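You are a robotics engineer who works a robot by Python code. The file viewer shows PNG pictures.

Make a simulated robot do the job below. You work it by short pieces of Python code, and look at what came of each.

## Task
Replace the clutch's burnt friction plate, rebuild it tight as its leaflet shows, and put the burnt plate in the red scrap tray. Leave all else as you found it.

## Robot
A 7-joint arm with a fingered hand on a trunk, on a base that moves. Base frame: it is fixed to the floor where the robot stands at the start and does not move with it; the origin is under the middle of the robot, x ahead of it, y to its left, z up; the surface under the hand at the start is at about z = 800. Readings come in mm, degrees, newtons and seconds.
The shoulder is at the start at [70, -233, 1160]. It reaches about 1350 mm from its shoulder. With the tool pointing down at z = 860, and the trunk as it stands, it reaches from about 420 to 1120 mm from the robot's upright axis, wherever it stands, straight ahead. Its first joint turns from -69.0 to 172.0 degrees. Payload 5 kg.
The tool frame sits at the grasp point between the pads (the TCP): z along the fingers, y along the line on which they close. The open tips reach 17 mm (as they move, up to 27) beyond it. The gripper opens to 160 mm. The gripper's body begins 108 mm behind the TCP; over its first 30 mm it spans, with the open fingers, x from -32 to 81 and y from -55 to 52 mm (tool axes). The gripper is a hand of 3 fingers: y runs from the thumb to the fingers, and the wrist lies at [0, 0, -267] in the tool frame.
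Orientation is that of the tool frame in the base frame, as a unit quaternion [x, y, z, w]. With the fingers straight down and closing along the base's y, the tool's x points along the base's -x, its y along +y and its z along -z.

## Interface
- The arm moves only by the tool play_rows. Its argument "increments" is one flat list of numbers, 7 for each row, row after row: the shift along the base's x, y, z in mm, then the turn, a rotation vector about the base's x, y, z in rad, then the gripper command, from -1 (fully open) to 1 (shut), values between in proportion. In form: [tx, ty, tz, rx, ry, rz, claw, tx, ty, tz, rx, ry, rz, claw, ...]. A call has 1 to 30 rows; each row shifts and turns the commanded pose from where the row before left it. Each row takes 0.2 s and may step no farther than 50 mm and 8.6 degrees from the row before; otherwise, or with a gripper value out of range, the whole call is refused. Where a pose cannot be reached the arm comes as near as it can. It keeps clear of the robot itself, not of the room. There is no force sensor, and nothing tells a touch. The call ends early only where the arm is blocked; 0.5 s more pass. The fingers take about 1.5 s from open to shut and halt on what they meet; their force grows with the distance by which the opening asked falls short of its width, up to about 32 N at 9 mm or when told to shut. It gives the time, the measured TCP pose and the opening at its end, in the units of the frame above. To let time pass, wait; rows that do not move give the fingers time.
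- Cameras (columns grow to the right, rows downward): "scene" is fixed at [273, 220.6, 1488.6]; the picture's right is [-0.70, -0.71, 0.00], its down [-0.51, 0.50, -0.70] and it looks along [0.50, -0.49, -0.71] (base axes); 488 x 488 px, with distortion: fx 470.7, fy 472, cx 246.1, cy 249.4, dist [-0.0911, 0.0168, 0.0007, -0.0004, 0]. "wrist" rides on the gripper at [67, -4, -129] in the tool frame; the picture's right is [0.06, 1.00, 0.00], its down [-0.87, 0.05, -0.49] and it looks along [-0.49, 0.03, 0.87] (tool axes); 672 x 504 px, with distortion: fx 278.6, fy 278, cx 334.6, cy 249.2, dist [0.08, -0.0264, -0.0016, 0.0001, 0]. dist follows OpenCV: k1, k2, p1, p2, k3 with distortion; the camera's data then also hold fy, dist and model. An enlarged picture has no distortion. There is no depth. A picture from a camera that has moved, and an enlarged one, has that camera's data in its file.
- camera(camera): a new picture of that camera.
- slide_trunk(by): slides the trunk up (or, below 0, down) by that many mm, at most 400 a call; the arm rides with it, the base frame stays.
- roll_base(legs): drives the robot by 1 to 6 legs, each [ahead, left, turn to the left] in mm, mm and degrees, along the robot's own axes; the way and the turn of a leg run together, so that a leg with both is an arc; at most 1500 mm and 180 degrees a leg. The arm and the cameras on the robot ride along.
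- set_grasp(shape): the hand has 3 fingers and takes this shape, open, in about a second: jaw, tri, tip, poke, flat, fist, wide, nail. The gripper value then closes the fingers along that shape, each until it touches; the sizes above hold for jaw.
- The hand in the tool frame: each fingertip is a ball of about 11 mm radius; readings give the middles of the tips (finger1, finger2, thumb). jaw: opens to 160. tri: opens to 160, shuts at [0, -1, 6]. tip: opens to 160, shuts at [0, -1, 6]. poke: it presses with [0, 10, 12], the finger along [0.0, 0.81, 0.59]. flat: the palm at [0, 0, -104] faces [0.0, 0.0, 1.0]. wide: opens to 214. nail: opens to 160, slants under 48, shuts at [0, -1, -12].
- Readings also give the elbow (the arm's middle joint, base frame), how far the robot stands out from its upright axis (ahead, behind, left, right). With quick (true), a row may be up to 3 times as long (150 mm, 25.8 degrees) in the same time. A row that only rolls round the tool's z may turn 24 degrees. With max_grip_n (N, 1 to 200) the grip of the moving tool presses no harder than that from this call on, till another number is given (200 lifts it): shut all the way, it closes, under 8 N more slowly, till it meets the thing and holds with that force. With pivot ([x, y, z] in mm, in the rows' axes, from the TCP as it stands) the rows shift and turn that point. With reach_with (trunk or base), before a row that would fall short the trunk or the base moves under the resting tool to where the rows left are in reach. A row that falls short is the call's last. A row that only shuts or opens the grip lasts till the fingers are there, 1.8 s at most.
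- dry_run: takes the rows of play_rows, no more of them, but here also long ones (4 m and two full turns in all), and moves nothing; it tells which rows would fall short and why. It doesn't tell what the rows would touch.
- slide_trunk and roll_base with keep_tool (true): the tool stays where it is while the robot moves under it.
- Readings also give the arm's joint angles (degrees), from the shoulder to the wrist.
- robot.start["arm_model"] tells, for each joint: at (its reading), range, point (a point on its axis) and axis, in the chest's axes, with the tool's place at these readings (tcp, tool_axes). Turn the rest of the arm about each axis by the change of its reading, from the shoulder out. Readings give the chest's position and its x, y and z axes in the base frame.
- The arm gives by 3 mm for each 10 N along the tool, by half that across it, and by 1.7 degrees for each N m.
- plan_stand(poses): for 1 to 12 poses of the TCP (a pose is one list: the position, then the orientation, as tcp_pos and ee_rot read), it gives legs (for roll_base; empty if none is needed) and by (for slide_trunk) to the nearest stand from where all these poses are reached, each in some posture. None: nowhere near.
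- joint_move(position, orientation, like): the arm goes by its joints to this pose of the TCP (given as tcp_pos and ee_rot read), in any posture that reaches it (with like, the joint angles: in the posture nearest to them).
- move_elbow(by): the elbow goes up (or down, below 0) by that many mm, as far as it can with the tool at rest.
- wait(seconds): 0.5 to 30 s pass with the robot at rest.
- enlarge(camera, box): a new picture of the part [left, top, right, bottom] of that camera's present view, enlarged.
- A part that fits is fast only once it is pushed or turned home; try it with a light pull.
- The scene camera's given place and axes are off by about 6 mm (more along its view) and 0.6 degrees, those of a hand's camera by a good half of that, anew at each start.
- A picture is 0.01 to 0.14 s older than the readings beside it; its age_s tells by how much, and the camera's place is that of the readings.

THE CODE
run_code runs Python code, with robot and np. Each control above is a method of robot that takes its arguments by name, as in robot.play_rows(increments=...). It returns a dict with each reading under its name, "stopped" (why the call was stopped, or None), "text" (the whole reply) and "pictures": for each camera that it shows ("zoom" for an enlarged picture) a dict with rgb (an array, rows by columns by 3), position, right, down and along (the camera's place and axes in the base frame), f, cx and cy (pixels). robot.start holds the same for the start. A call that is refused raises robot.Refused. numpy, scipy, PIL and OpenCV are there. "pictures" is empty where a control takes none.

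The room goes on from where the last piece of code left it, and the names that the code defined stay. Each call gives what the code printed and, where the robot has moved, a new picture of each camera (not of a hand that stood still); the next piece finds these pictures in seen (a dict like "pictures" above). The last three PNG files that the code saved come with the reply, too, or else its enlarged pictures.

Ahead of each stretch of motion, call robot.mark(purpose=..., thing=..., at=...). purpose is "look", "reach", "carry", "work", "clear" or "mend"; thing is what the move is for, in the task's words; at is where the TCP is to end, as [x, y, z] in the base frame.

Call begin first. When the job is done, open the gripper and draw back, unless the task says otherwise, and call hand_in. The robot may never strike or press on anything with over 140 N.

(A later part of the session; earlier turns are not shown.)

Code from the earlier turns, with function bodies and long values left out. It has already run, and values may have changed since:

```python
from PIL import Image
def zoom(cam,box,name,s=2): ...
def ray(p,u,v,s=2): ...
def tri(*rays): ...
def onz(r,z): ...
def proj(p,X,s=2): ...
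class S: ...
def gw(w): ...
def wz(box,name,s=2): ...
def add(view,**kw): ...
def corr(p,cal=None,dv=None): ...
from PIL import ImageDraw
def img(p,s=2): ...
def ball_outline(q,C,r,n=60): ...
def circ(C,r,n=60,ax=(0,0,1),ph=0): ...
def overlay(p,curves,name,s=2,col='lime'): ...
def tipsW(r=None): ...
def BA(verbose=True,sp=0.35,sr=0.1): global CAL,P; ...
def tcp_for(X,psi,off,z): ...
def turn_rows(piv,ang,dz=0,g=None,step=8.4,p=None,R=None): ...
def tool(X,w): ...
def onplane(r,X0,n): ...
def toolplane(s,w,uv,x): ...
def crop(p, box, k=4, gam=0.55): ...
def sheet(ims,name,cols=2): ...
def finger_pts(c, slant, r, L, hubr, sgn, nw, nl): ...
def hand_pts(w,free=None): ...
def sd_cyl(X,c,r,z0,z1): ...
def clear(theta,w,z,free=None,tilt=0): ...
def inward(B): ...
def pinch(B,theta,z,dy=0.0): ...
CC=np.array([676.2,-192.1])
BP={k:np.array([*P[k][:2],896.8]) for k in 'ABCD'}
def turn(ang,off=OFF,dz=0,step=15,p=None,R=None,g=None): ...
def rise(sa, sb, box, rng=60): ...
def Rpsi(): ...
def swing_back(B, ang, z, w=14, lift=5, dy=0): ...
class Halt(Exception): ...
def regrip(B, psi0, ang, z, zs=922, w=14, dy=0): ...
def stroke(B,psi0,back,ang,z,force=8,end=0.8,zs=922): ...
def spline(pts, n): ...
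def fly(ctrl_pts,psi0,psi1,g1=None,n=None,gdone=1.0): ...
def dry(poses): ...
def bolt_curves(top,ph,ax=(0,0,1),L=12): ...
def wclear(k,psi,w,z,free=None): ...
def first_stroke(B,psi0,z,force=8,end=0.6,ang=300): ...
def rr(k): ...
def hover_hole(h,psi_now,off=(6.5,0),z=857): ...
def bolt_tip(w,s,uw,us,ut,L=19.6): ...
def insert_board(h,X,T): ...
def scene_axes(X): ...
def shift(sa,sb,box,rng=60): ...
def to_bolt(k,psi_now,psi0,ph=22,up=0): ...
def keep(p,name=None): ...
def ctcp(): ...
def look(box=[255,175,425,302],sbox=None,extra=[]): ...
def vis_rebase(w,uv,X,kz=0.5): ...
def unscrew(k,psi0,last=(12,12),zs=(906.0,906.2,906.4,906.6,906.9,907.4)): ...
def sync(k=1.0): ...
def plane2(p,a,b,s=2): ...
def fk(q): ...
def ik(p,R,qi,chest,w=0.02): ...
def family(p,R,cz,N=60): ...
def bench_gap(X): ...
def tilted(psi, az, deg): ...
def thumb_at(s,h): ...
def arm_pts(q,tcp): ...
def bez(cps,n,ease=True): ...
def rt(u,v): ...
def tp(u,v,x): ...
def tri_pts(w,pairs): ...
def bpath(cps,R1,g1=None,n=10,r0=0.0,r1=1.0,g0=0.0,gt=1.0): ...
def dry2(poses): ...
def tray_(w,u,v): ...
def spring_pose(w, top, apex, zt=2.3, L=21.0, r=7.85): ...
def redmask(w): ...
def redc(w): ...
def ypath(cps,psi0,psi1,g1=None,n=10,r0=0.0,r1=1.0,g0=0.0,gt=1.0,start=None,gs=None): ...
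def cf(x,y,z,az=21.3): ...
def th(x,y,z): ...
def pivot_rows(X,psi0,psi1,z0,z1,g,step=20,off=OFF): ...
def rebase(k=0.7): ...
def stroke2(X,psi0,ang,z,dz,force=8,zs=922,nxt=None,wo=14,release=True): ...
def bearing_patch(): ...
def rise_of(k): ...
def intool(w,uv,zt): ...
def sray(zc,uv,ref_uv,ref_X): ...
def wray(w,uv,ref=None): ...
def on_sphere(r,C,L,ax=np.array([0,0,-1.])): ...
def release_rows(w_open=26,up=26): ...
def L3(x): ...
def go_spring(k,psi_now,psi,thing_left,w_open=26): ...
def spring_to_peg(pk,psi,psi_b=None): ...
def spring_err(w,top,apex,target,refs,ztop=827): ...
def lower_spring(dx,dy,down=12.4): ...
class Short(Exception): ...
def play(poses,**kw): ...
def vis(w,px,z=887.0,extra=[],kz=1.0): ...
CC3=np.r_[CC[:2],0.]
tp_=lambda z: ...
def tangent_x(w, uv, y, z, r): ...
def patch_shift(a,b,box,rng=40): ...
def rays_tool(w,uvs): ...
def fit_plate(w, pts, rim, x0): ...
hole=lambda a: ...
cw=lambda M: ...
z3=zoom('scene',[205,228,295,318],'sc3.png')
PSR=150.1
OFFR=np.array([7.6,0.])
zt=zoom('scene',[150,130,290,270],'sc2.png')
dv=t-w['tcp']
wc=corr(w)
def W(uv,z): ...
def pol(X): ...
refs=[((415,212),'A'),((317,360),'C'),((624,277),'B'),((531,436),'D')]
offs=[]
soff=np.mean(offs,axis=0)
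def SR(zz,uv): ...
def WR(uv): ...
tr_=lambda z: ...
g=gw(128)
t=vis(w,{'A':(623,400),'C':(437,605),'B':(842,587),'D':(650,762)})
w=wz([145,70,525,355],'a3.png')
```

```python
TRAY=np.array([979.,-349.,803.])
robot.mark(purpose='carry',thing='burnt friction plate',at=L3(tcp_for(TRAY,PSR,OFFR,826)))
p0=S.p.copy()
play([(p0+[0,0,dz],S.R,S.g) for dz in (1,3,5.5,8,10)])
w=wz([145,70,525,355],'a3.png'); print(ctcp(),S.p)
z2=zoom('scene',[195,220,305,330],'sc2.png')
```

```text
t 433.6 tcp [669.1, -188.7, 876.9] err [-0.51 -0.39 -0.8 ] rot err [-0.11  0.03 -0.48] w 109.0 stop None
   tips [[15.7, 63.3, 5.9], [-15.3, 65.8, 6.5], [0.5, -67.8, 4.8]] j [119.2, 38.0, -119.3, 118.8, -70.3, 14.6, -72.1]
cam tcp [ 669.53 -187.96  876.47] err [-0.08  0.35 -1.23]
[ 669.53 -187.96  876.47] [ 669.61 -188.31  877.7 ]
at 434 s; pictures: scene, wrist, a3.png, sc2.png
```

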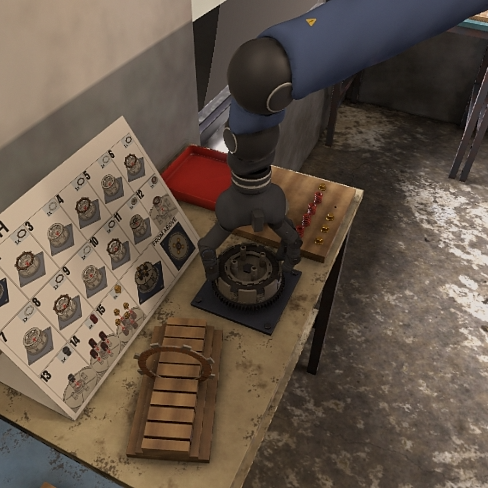

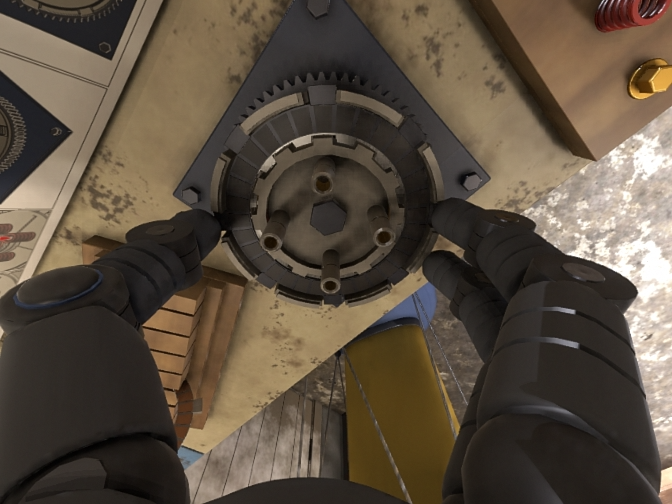

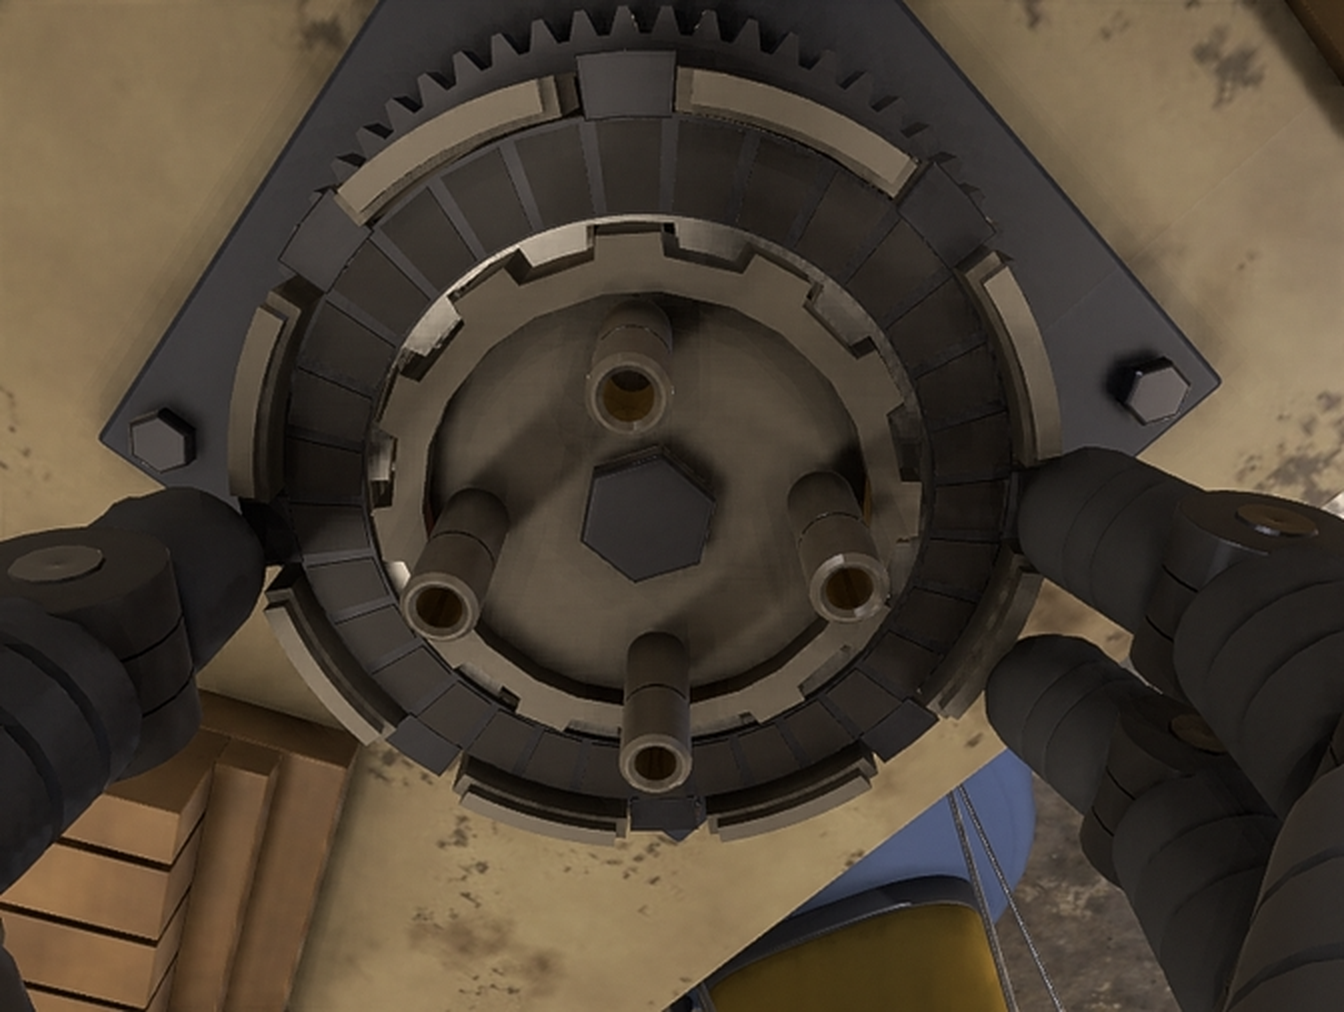

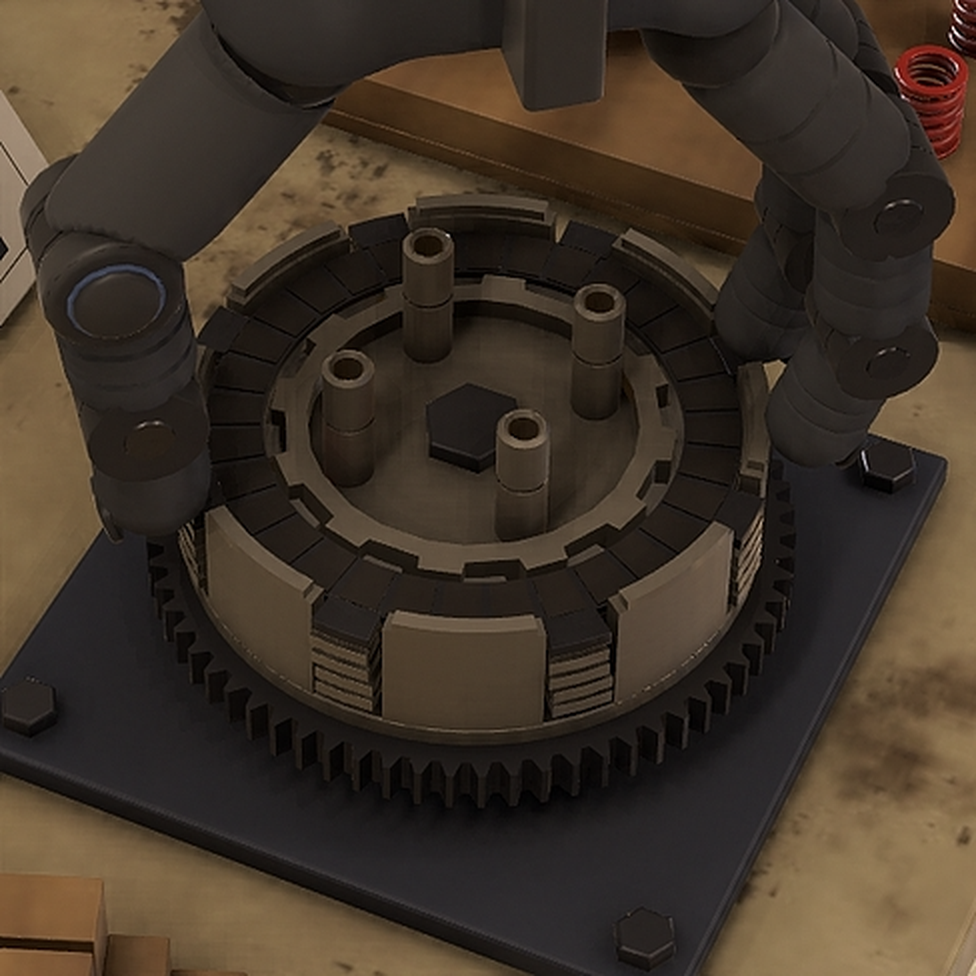

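```python
za=zoom('scene',[205,232,295,322],'sc2.png')
wl=wz([175,175,275,250],'a2.png')
wr_=wz([395,175,495,250],'a3.png')
for n in ('a2.png','a3.png','sc2.png'):
    im=np.array(Image.open(n)).astype(float)/255; Image.fromarray((im**0.55*255).astype(np.uint8)).save(n)
```

```text
at 434 s; pictures: a2.png, a3.png, sc2.png
```

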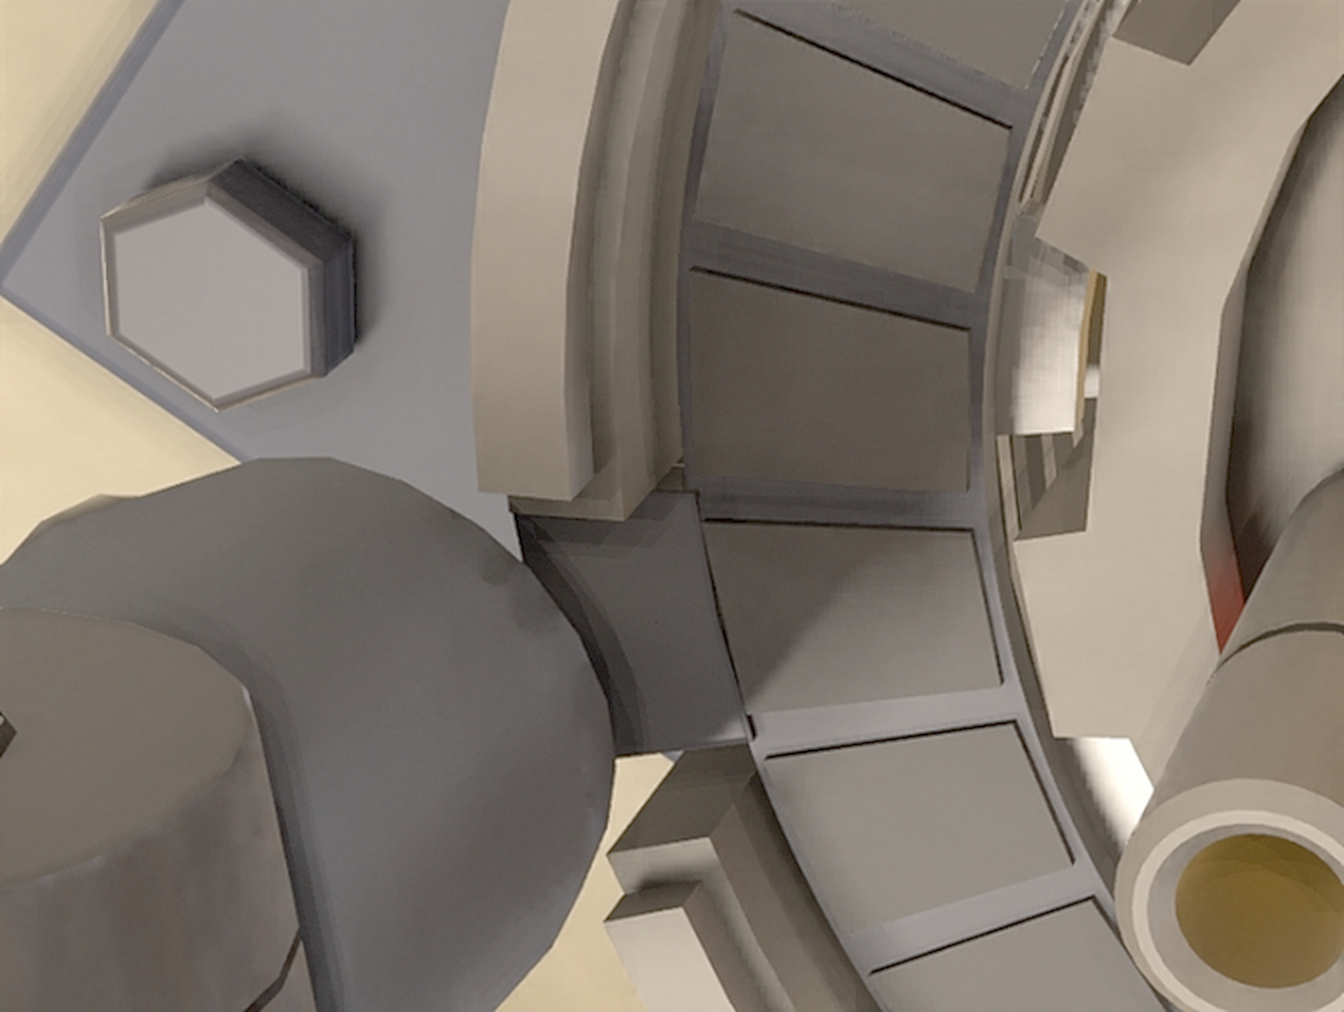

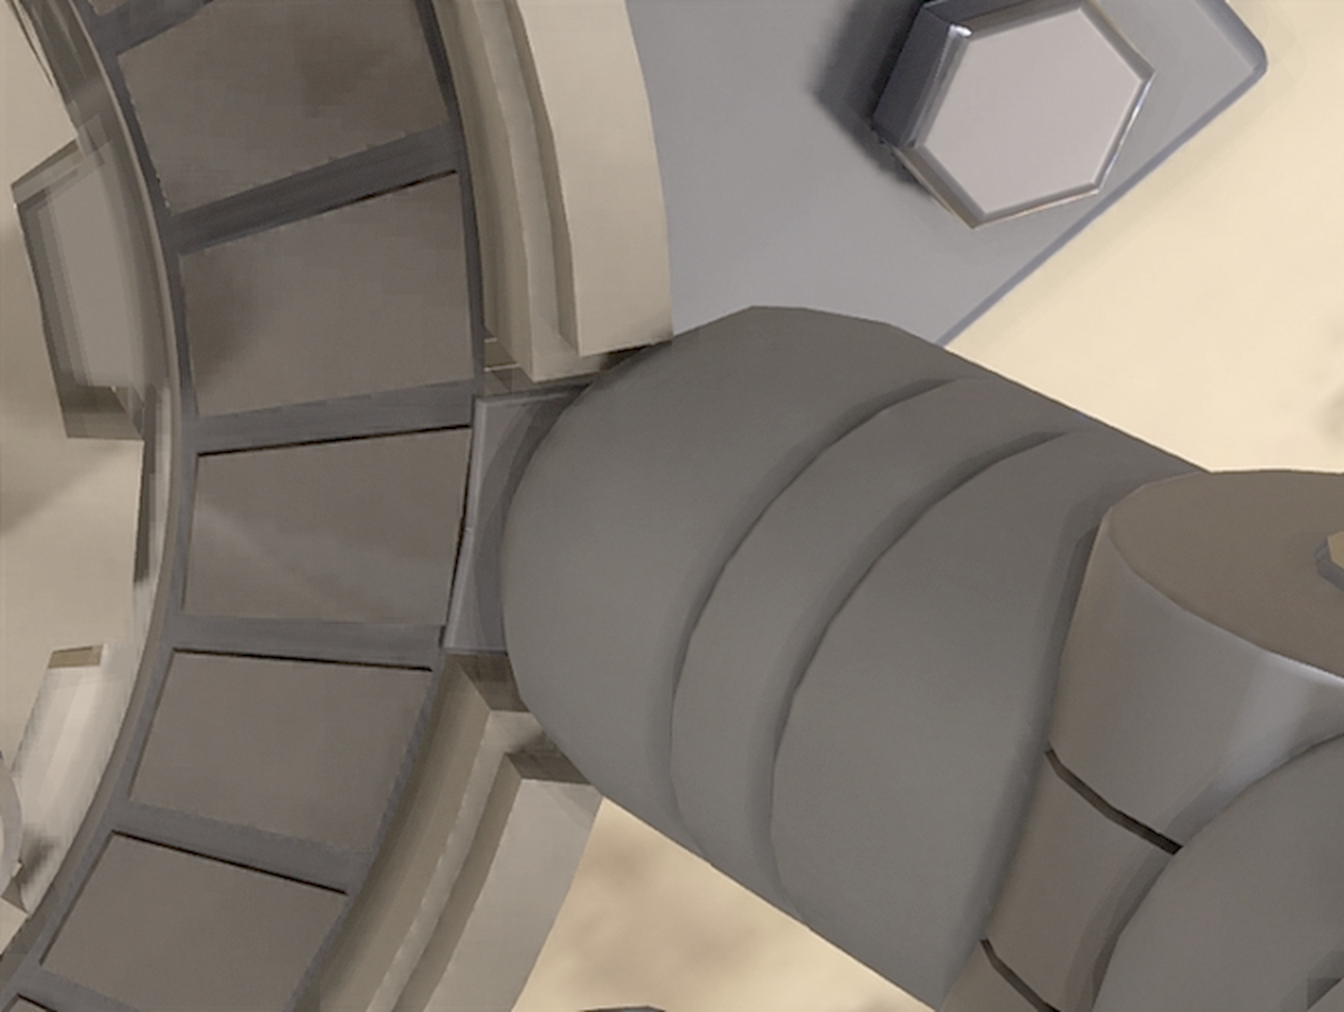

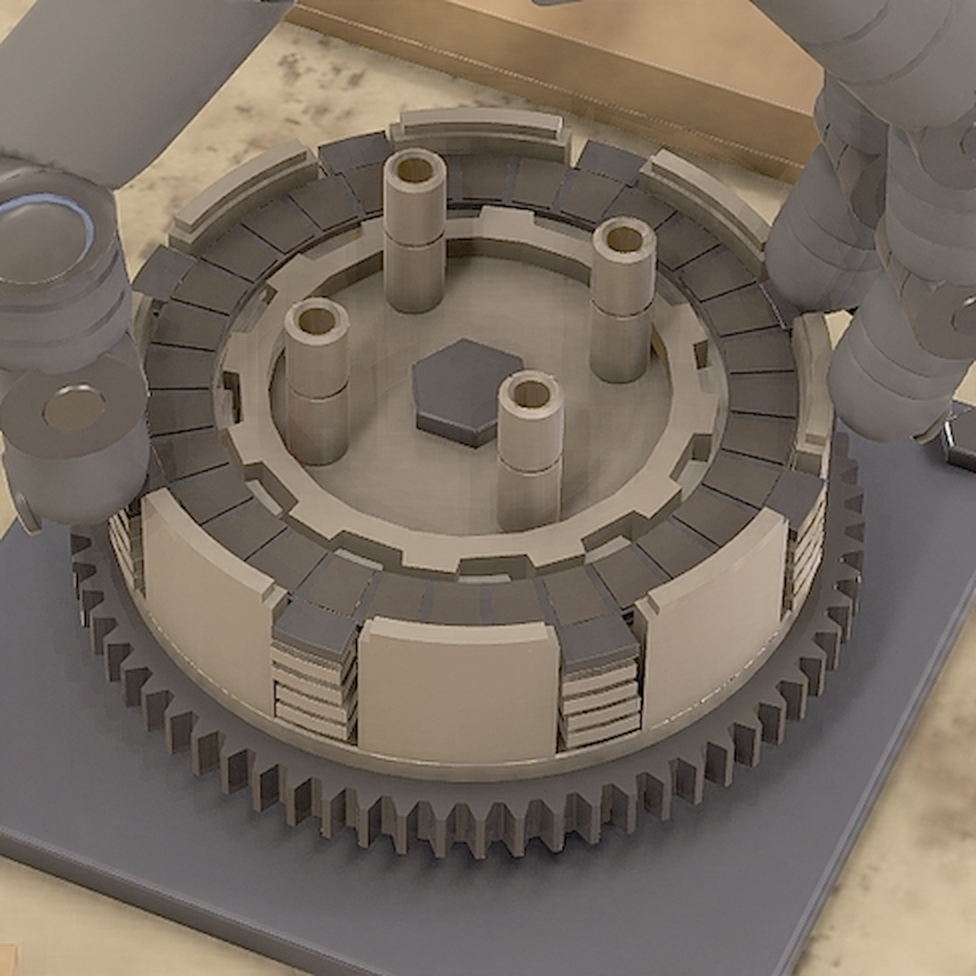

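```python
t=vis(w,{'A':(628,397),'C':(438,606),'B':(848,587),'D':(655,763)})
zb=zoom('scene',[195,220,305,330],'sc2.png')
zs_=dict(zb); zs_['position']=np.array(zb['position'])+soff
def draw(p,curves,name,gam=0.6,cols=None):
    im=Image.fromarray((((p['rgb']/255.)**gam)*255).astype(np.uint8)); im=im.resize((im.width*2,im.height*2),Image.LANCZOS); dr=ImageDraw.Draw(im)
    for i,c in enumerate(curves):
        uv=proj(p,c); dr.line([tuple(q) for q in uv],fill=(cols[i] if cols else 'lime'),width=1)
    im.save(name)
def ballc(p,C,r):
    v=C-np.array(p['position']); return circ(C,r,ax=v/np.linalg.norm(v))
tips=[t+w['Rt'].apply(x) for x in S.last['fingertips']]; print(np.round(tips,1),[pol(x) for x in tips])
cur=[ballc(zs_,tips[0],10),ballc(zs_,tips[1],10),ballc(zs_,tips[2],11.5)]
def tabc(a,z,r0=55,r1=62.2,hw=5.6):
    return np.array([np.r_[CC[:2]+r*np.array([np.cos(np.radians(a+s*hw)),np.sin(np.radians(a+s*hw))]),z] for r,s in [(r0,-1),(r1,-1),(r1,1),(r0,1),(r0,-1)]])
cur+=[tabc(21.2+45*k,860.5) for k in range(8)]+[circ(np.r_[BP[k][:2],887],5) for k in 'ABCD']
draw(zs_,cur,'sc2.png')
zq=zoom('scene',[228,283,268,313],'sc3.png'); zq=dict(zq); zq['position']=np.array(zq['position'])+soff
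draw(zq,[tabc(a,z)[1:3] for a in (111.2,156.2) for z in (860.5,855.5,850.5,845.5,840.5)],'sc3.png')
```

```text
dv [ 0.16 -0.56  0.59] res [np.float64(0.28), np.float64(0.15), np.float64(0.29), np.float64(0.11)] true tcp [ 669.7 -188.5  877.1] vs cmd [ 0.1 -0.2 -0.6]
[[ 651.4 -251.1  871.4]
 [ 623.3 -237.7  870.7]
 [ 704.3 -130.2  872.1]] [(64.0, 247.2), (69.8, 220.8), (68.0, 65.6)]
at 434 s; pictures: sc2.png, sc3.png
```

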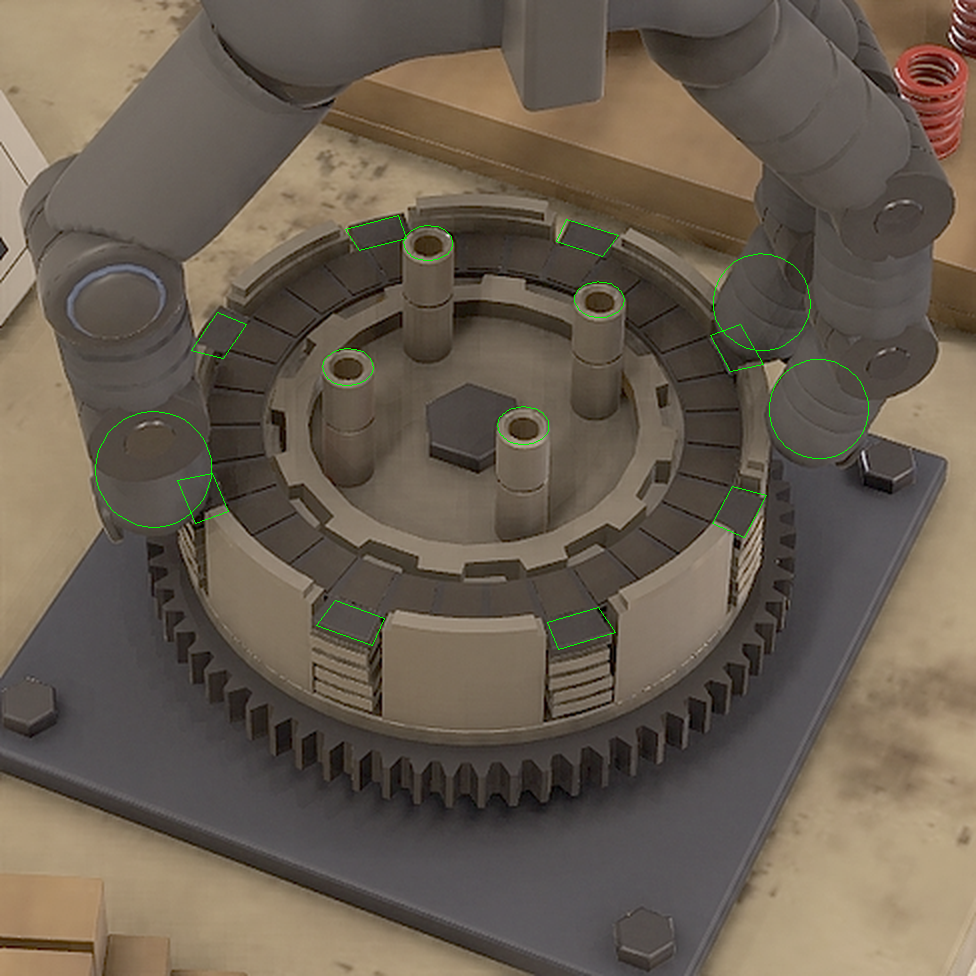

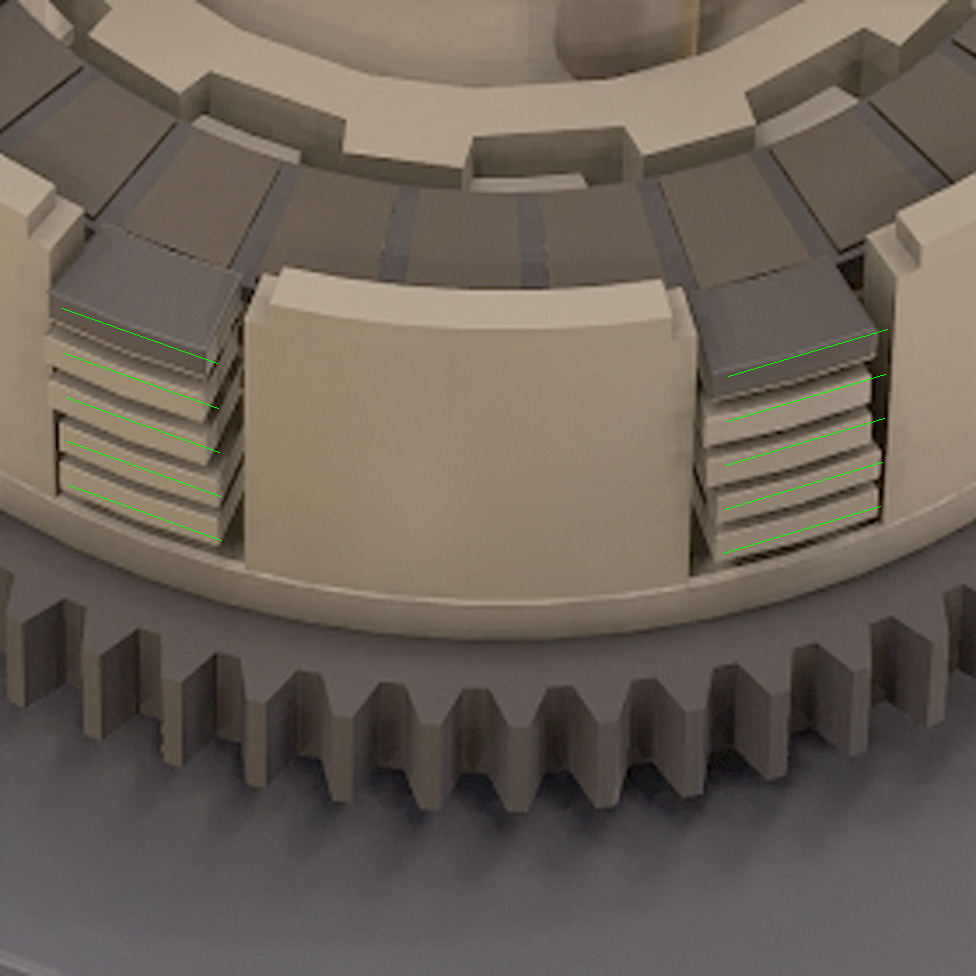

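```python
robot.mark(purpose='mend',thing='burnt friction plate',at=L3(tr_(866)))
def gam(n,g=0.55):
    im=np.array(Image.open(n)).astype(float)/255; Image.fromarray((im**g*255).astype(np.uint8)).save(n)
g=gw(127)
play([(S.p,S.R,g),(tr_(873),S.R,g),(tr_(868),S.R,g),(tr_(866.3),S.R,g),(tr_(866.3),S.R,1.0)],max_grip_n=3)
r=robot.wait(seconds=0.5); print(r['fingertips'],r['width'])
w=wz([145,70,525,355],'a1.png')
wl=wz([175,185,275,260],'a2.png'); gam('a2.png')
wr_=wz([395,185,495,260],'a3.png'); gam('a3.png')
```

```text
t 436.3 tcp [668.4, -188.9, 867.0] err [-1.21 -0.59  0.7 ] rot err [-0.   -0.   -0.12] w 112.9 stop None
   tips [[15.0, 68.0, 5.2], [-15.3, 65.8, 6.5], [0.0, -70.9, 4.8]] j [118.3, 38.1, -119.5, 118.9, -69.9, 13.7, -72.3]
[[15.1, 66.9, 5.8], [-14.7, 64.7, 7.3], [-0.3, -70.5, 4.8]] 112.7
at 437 s; pictures: scene, wrist, a1.png, a2.png, a3.png
```

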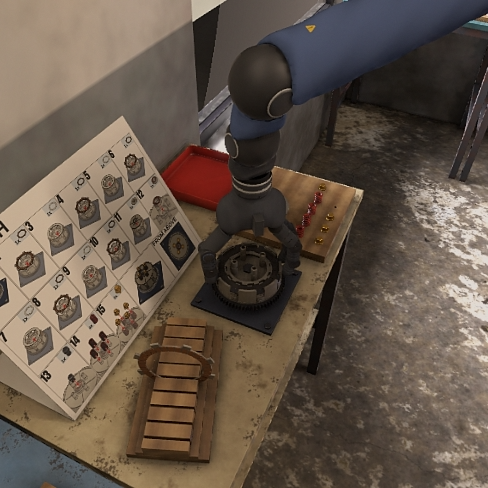

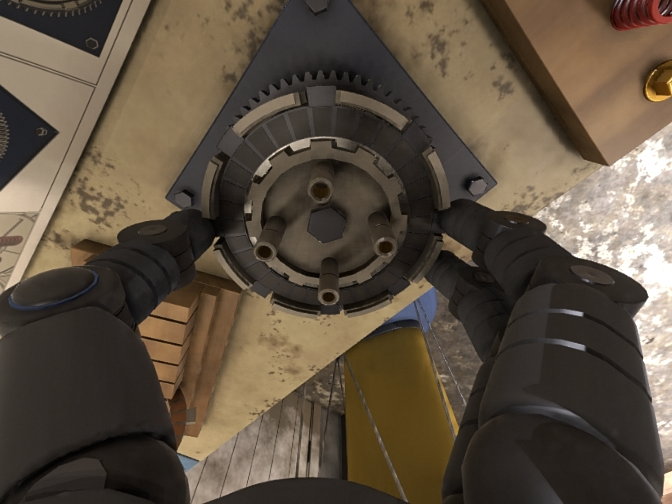

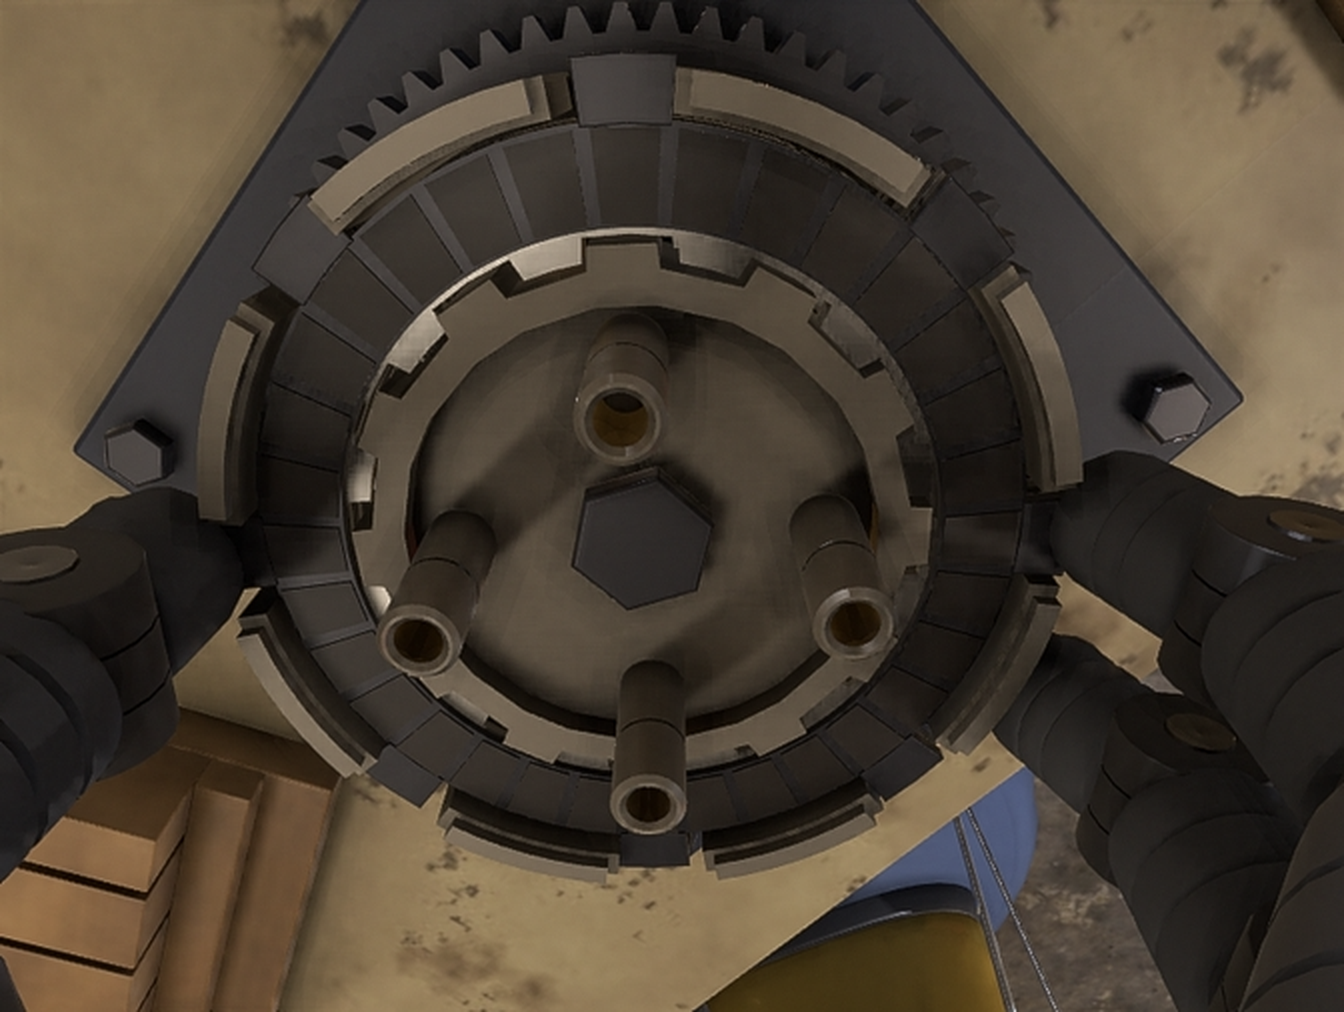

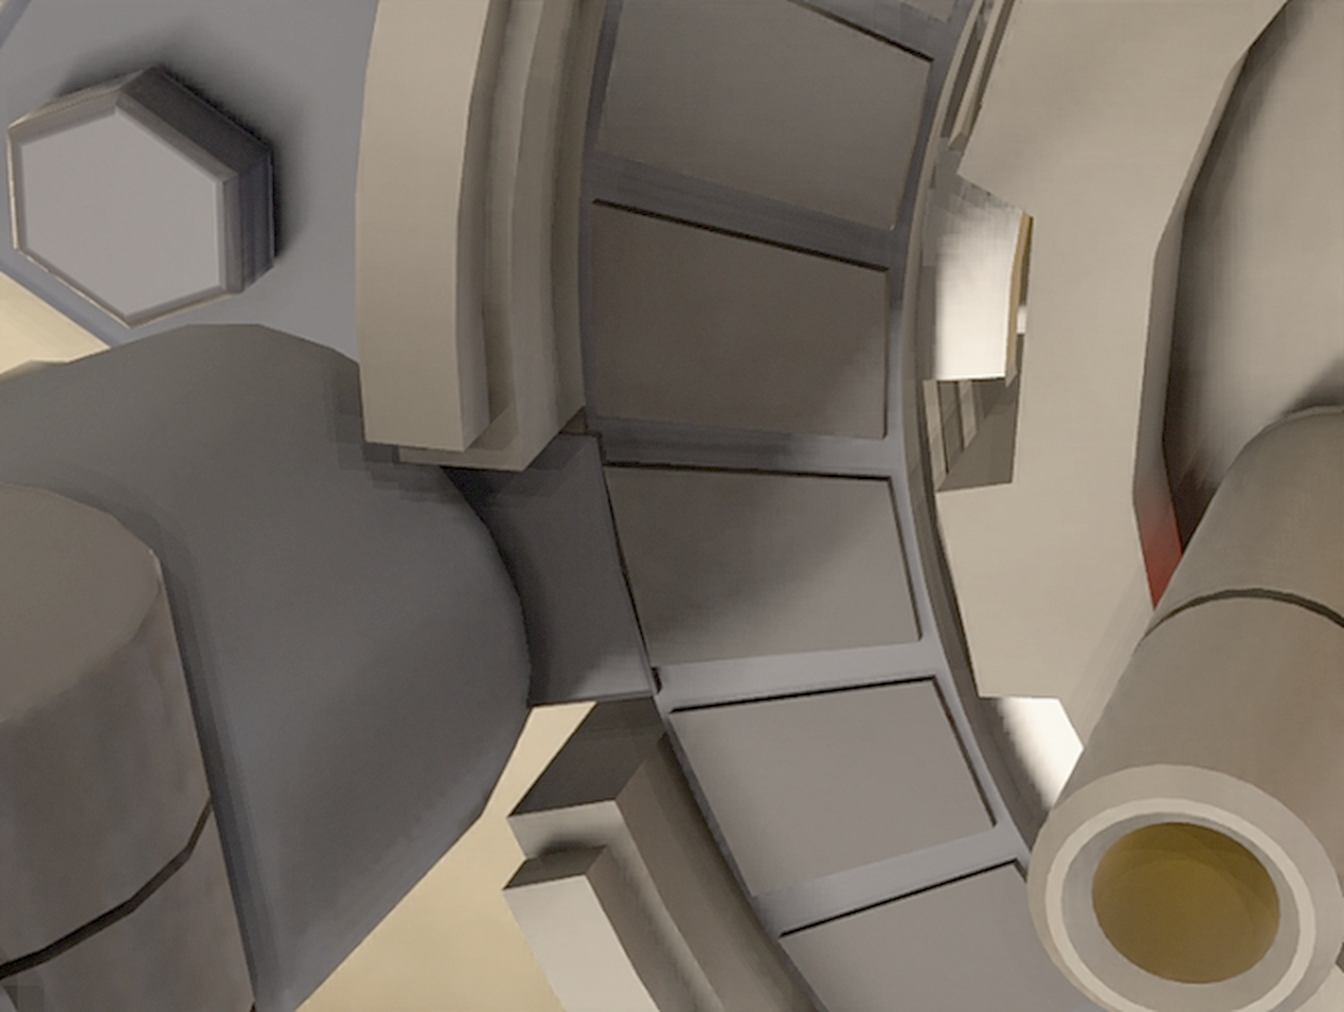

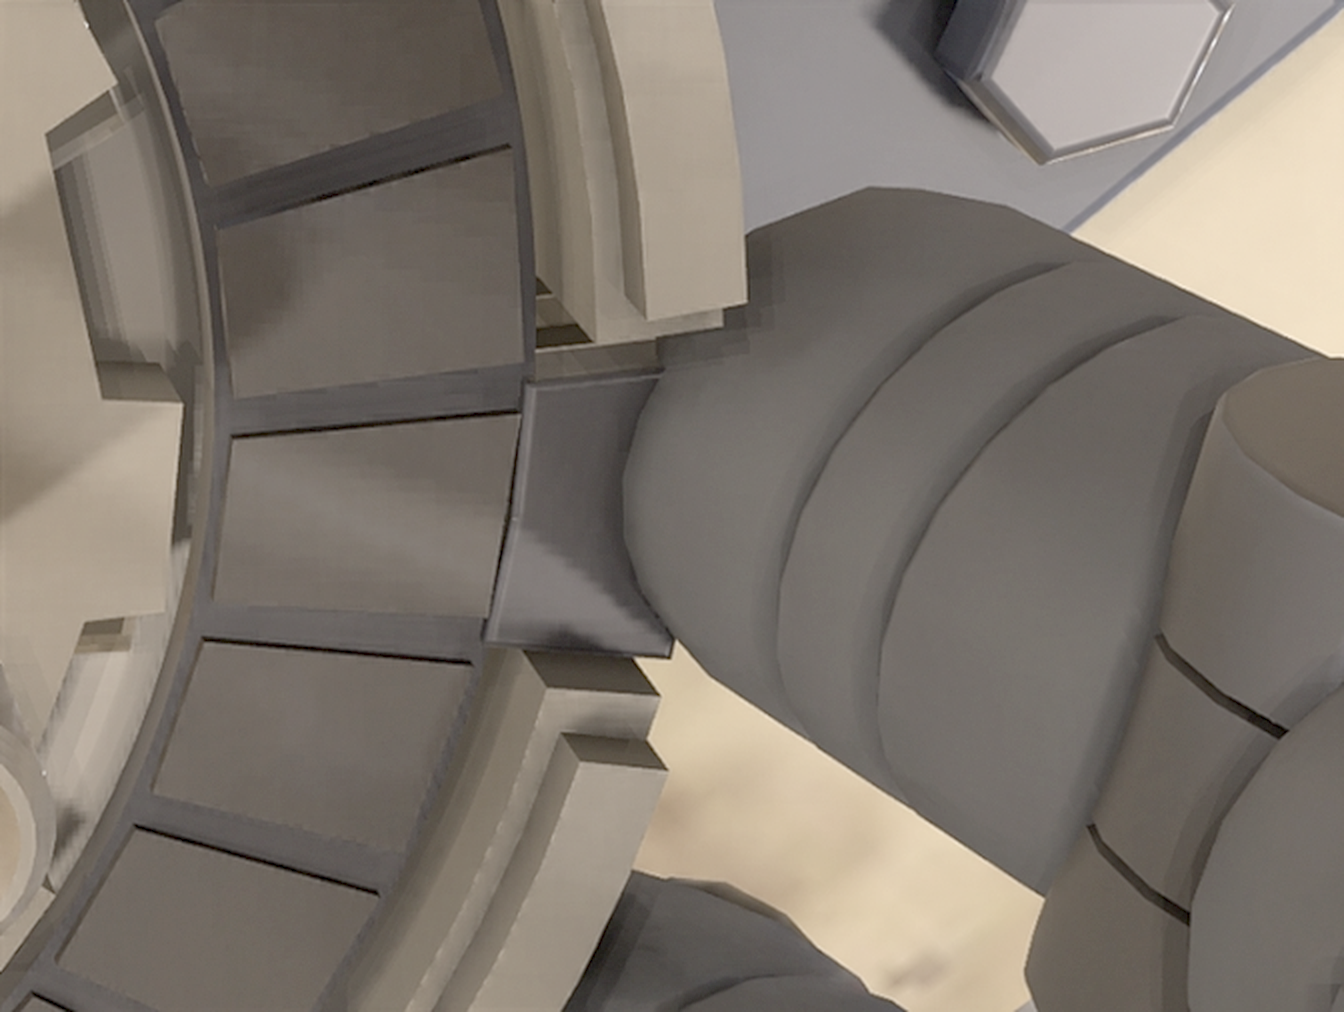

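```python
print(S.p, S.g)
r=robot.camera(camera='wrist'); print(r['text'])
from PIL import Image
Image.fromarray(r['pictures']['wrist']['rgb']).resize((1344,1008),Image.LANCZOS).save('w.png')
r2=robot.camera(camera='scene')
Image.fromarray(r2['pictures']['scene']['rgb']).resize((976,976),Image.LANCZOS).save('s.png')
```

```text
[ 669.61 -188.31  866.3 ] 1.0
taken
at 437 s; pictures: w.png, s.png
```

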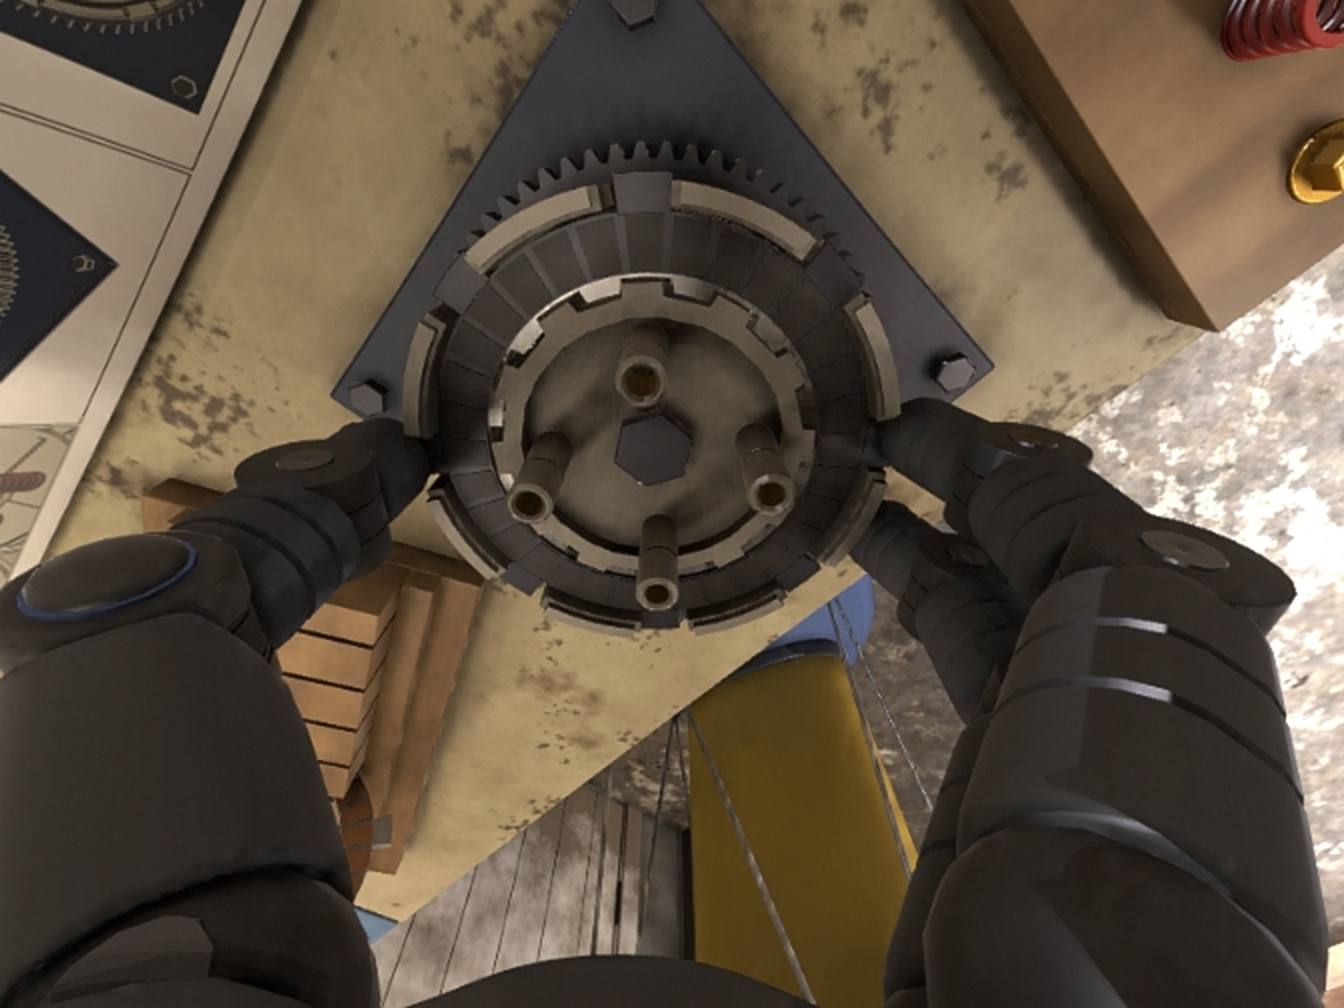

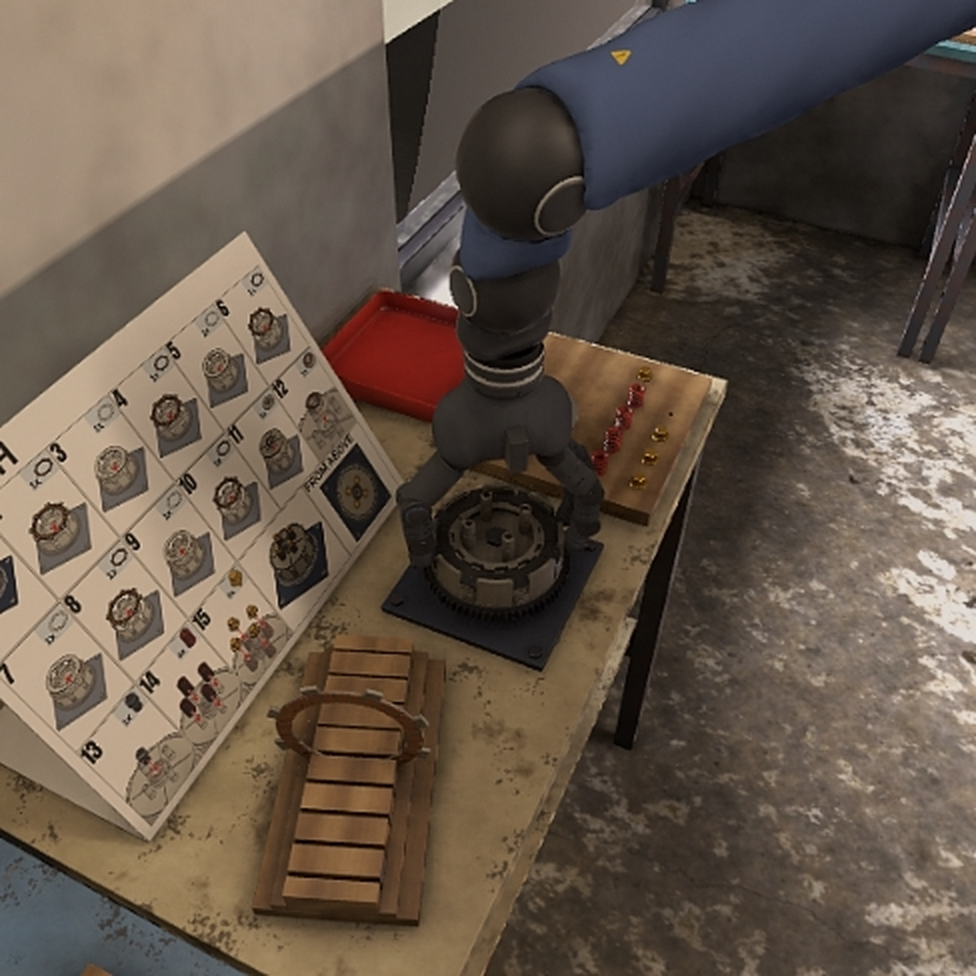

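```python
a=wz([170,185,282,269],'a.png'); b=wz([395,180,507,264],'b.png')
gam('a.png');gam('b.png')
print(S.last['text'])
```

```text
time_s: 436.3
tcp_pos: [668.4, -188.9, 867.0]
ee_rot: [0.966, -0.259, 0.0, 0.0]
width: 112.9
shape: jaw
fingertips: [[15.0, 68.0, 5.2], [-15.3, 65.8, 6.5], [0.0, -70.9, 4.8]]
joint angles: [118.3, 38.1, -119.5, 118.9, -69.9, 13.7, -72.3]
elbow: [488.6, -552.8, 1363.1]
joints allow a turn about the tool's z of: [240.0, -100.0]
trunk travel left (down, up): [-550.0, 390.0]
robot x, y, heading: [-2.2, 3.7, 0.2]
stands out: [753.0, 280.0, 280.0, 654.0]
chest position: [3.7, -4.5, 1158.3]
chest axes: [[1.0, 0.0025, -0.0041], [-0.0024, 1.0, 0.0039], [0.0041, -0.0039, 1.0]]
at 437 s; pictures: a.png, b.png
```

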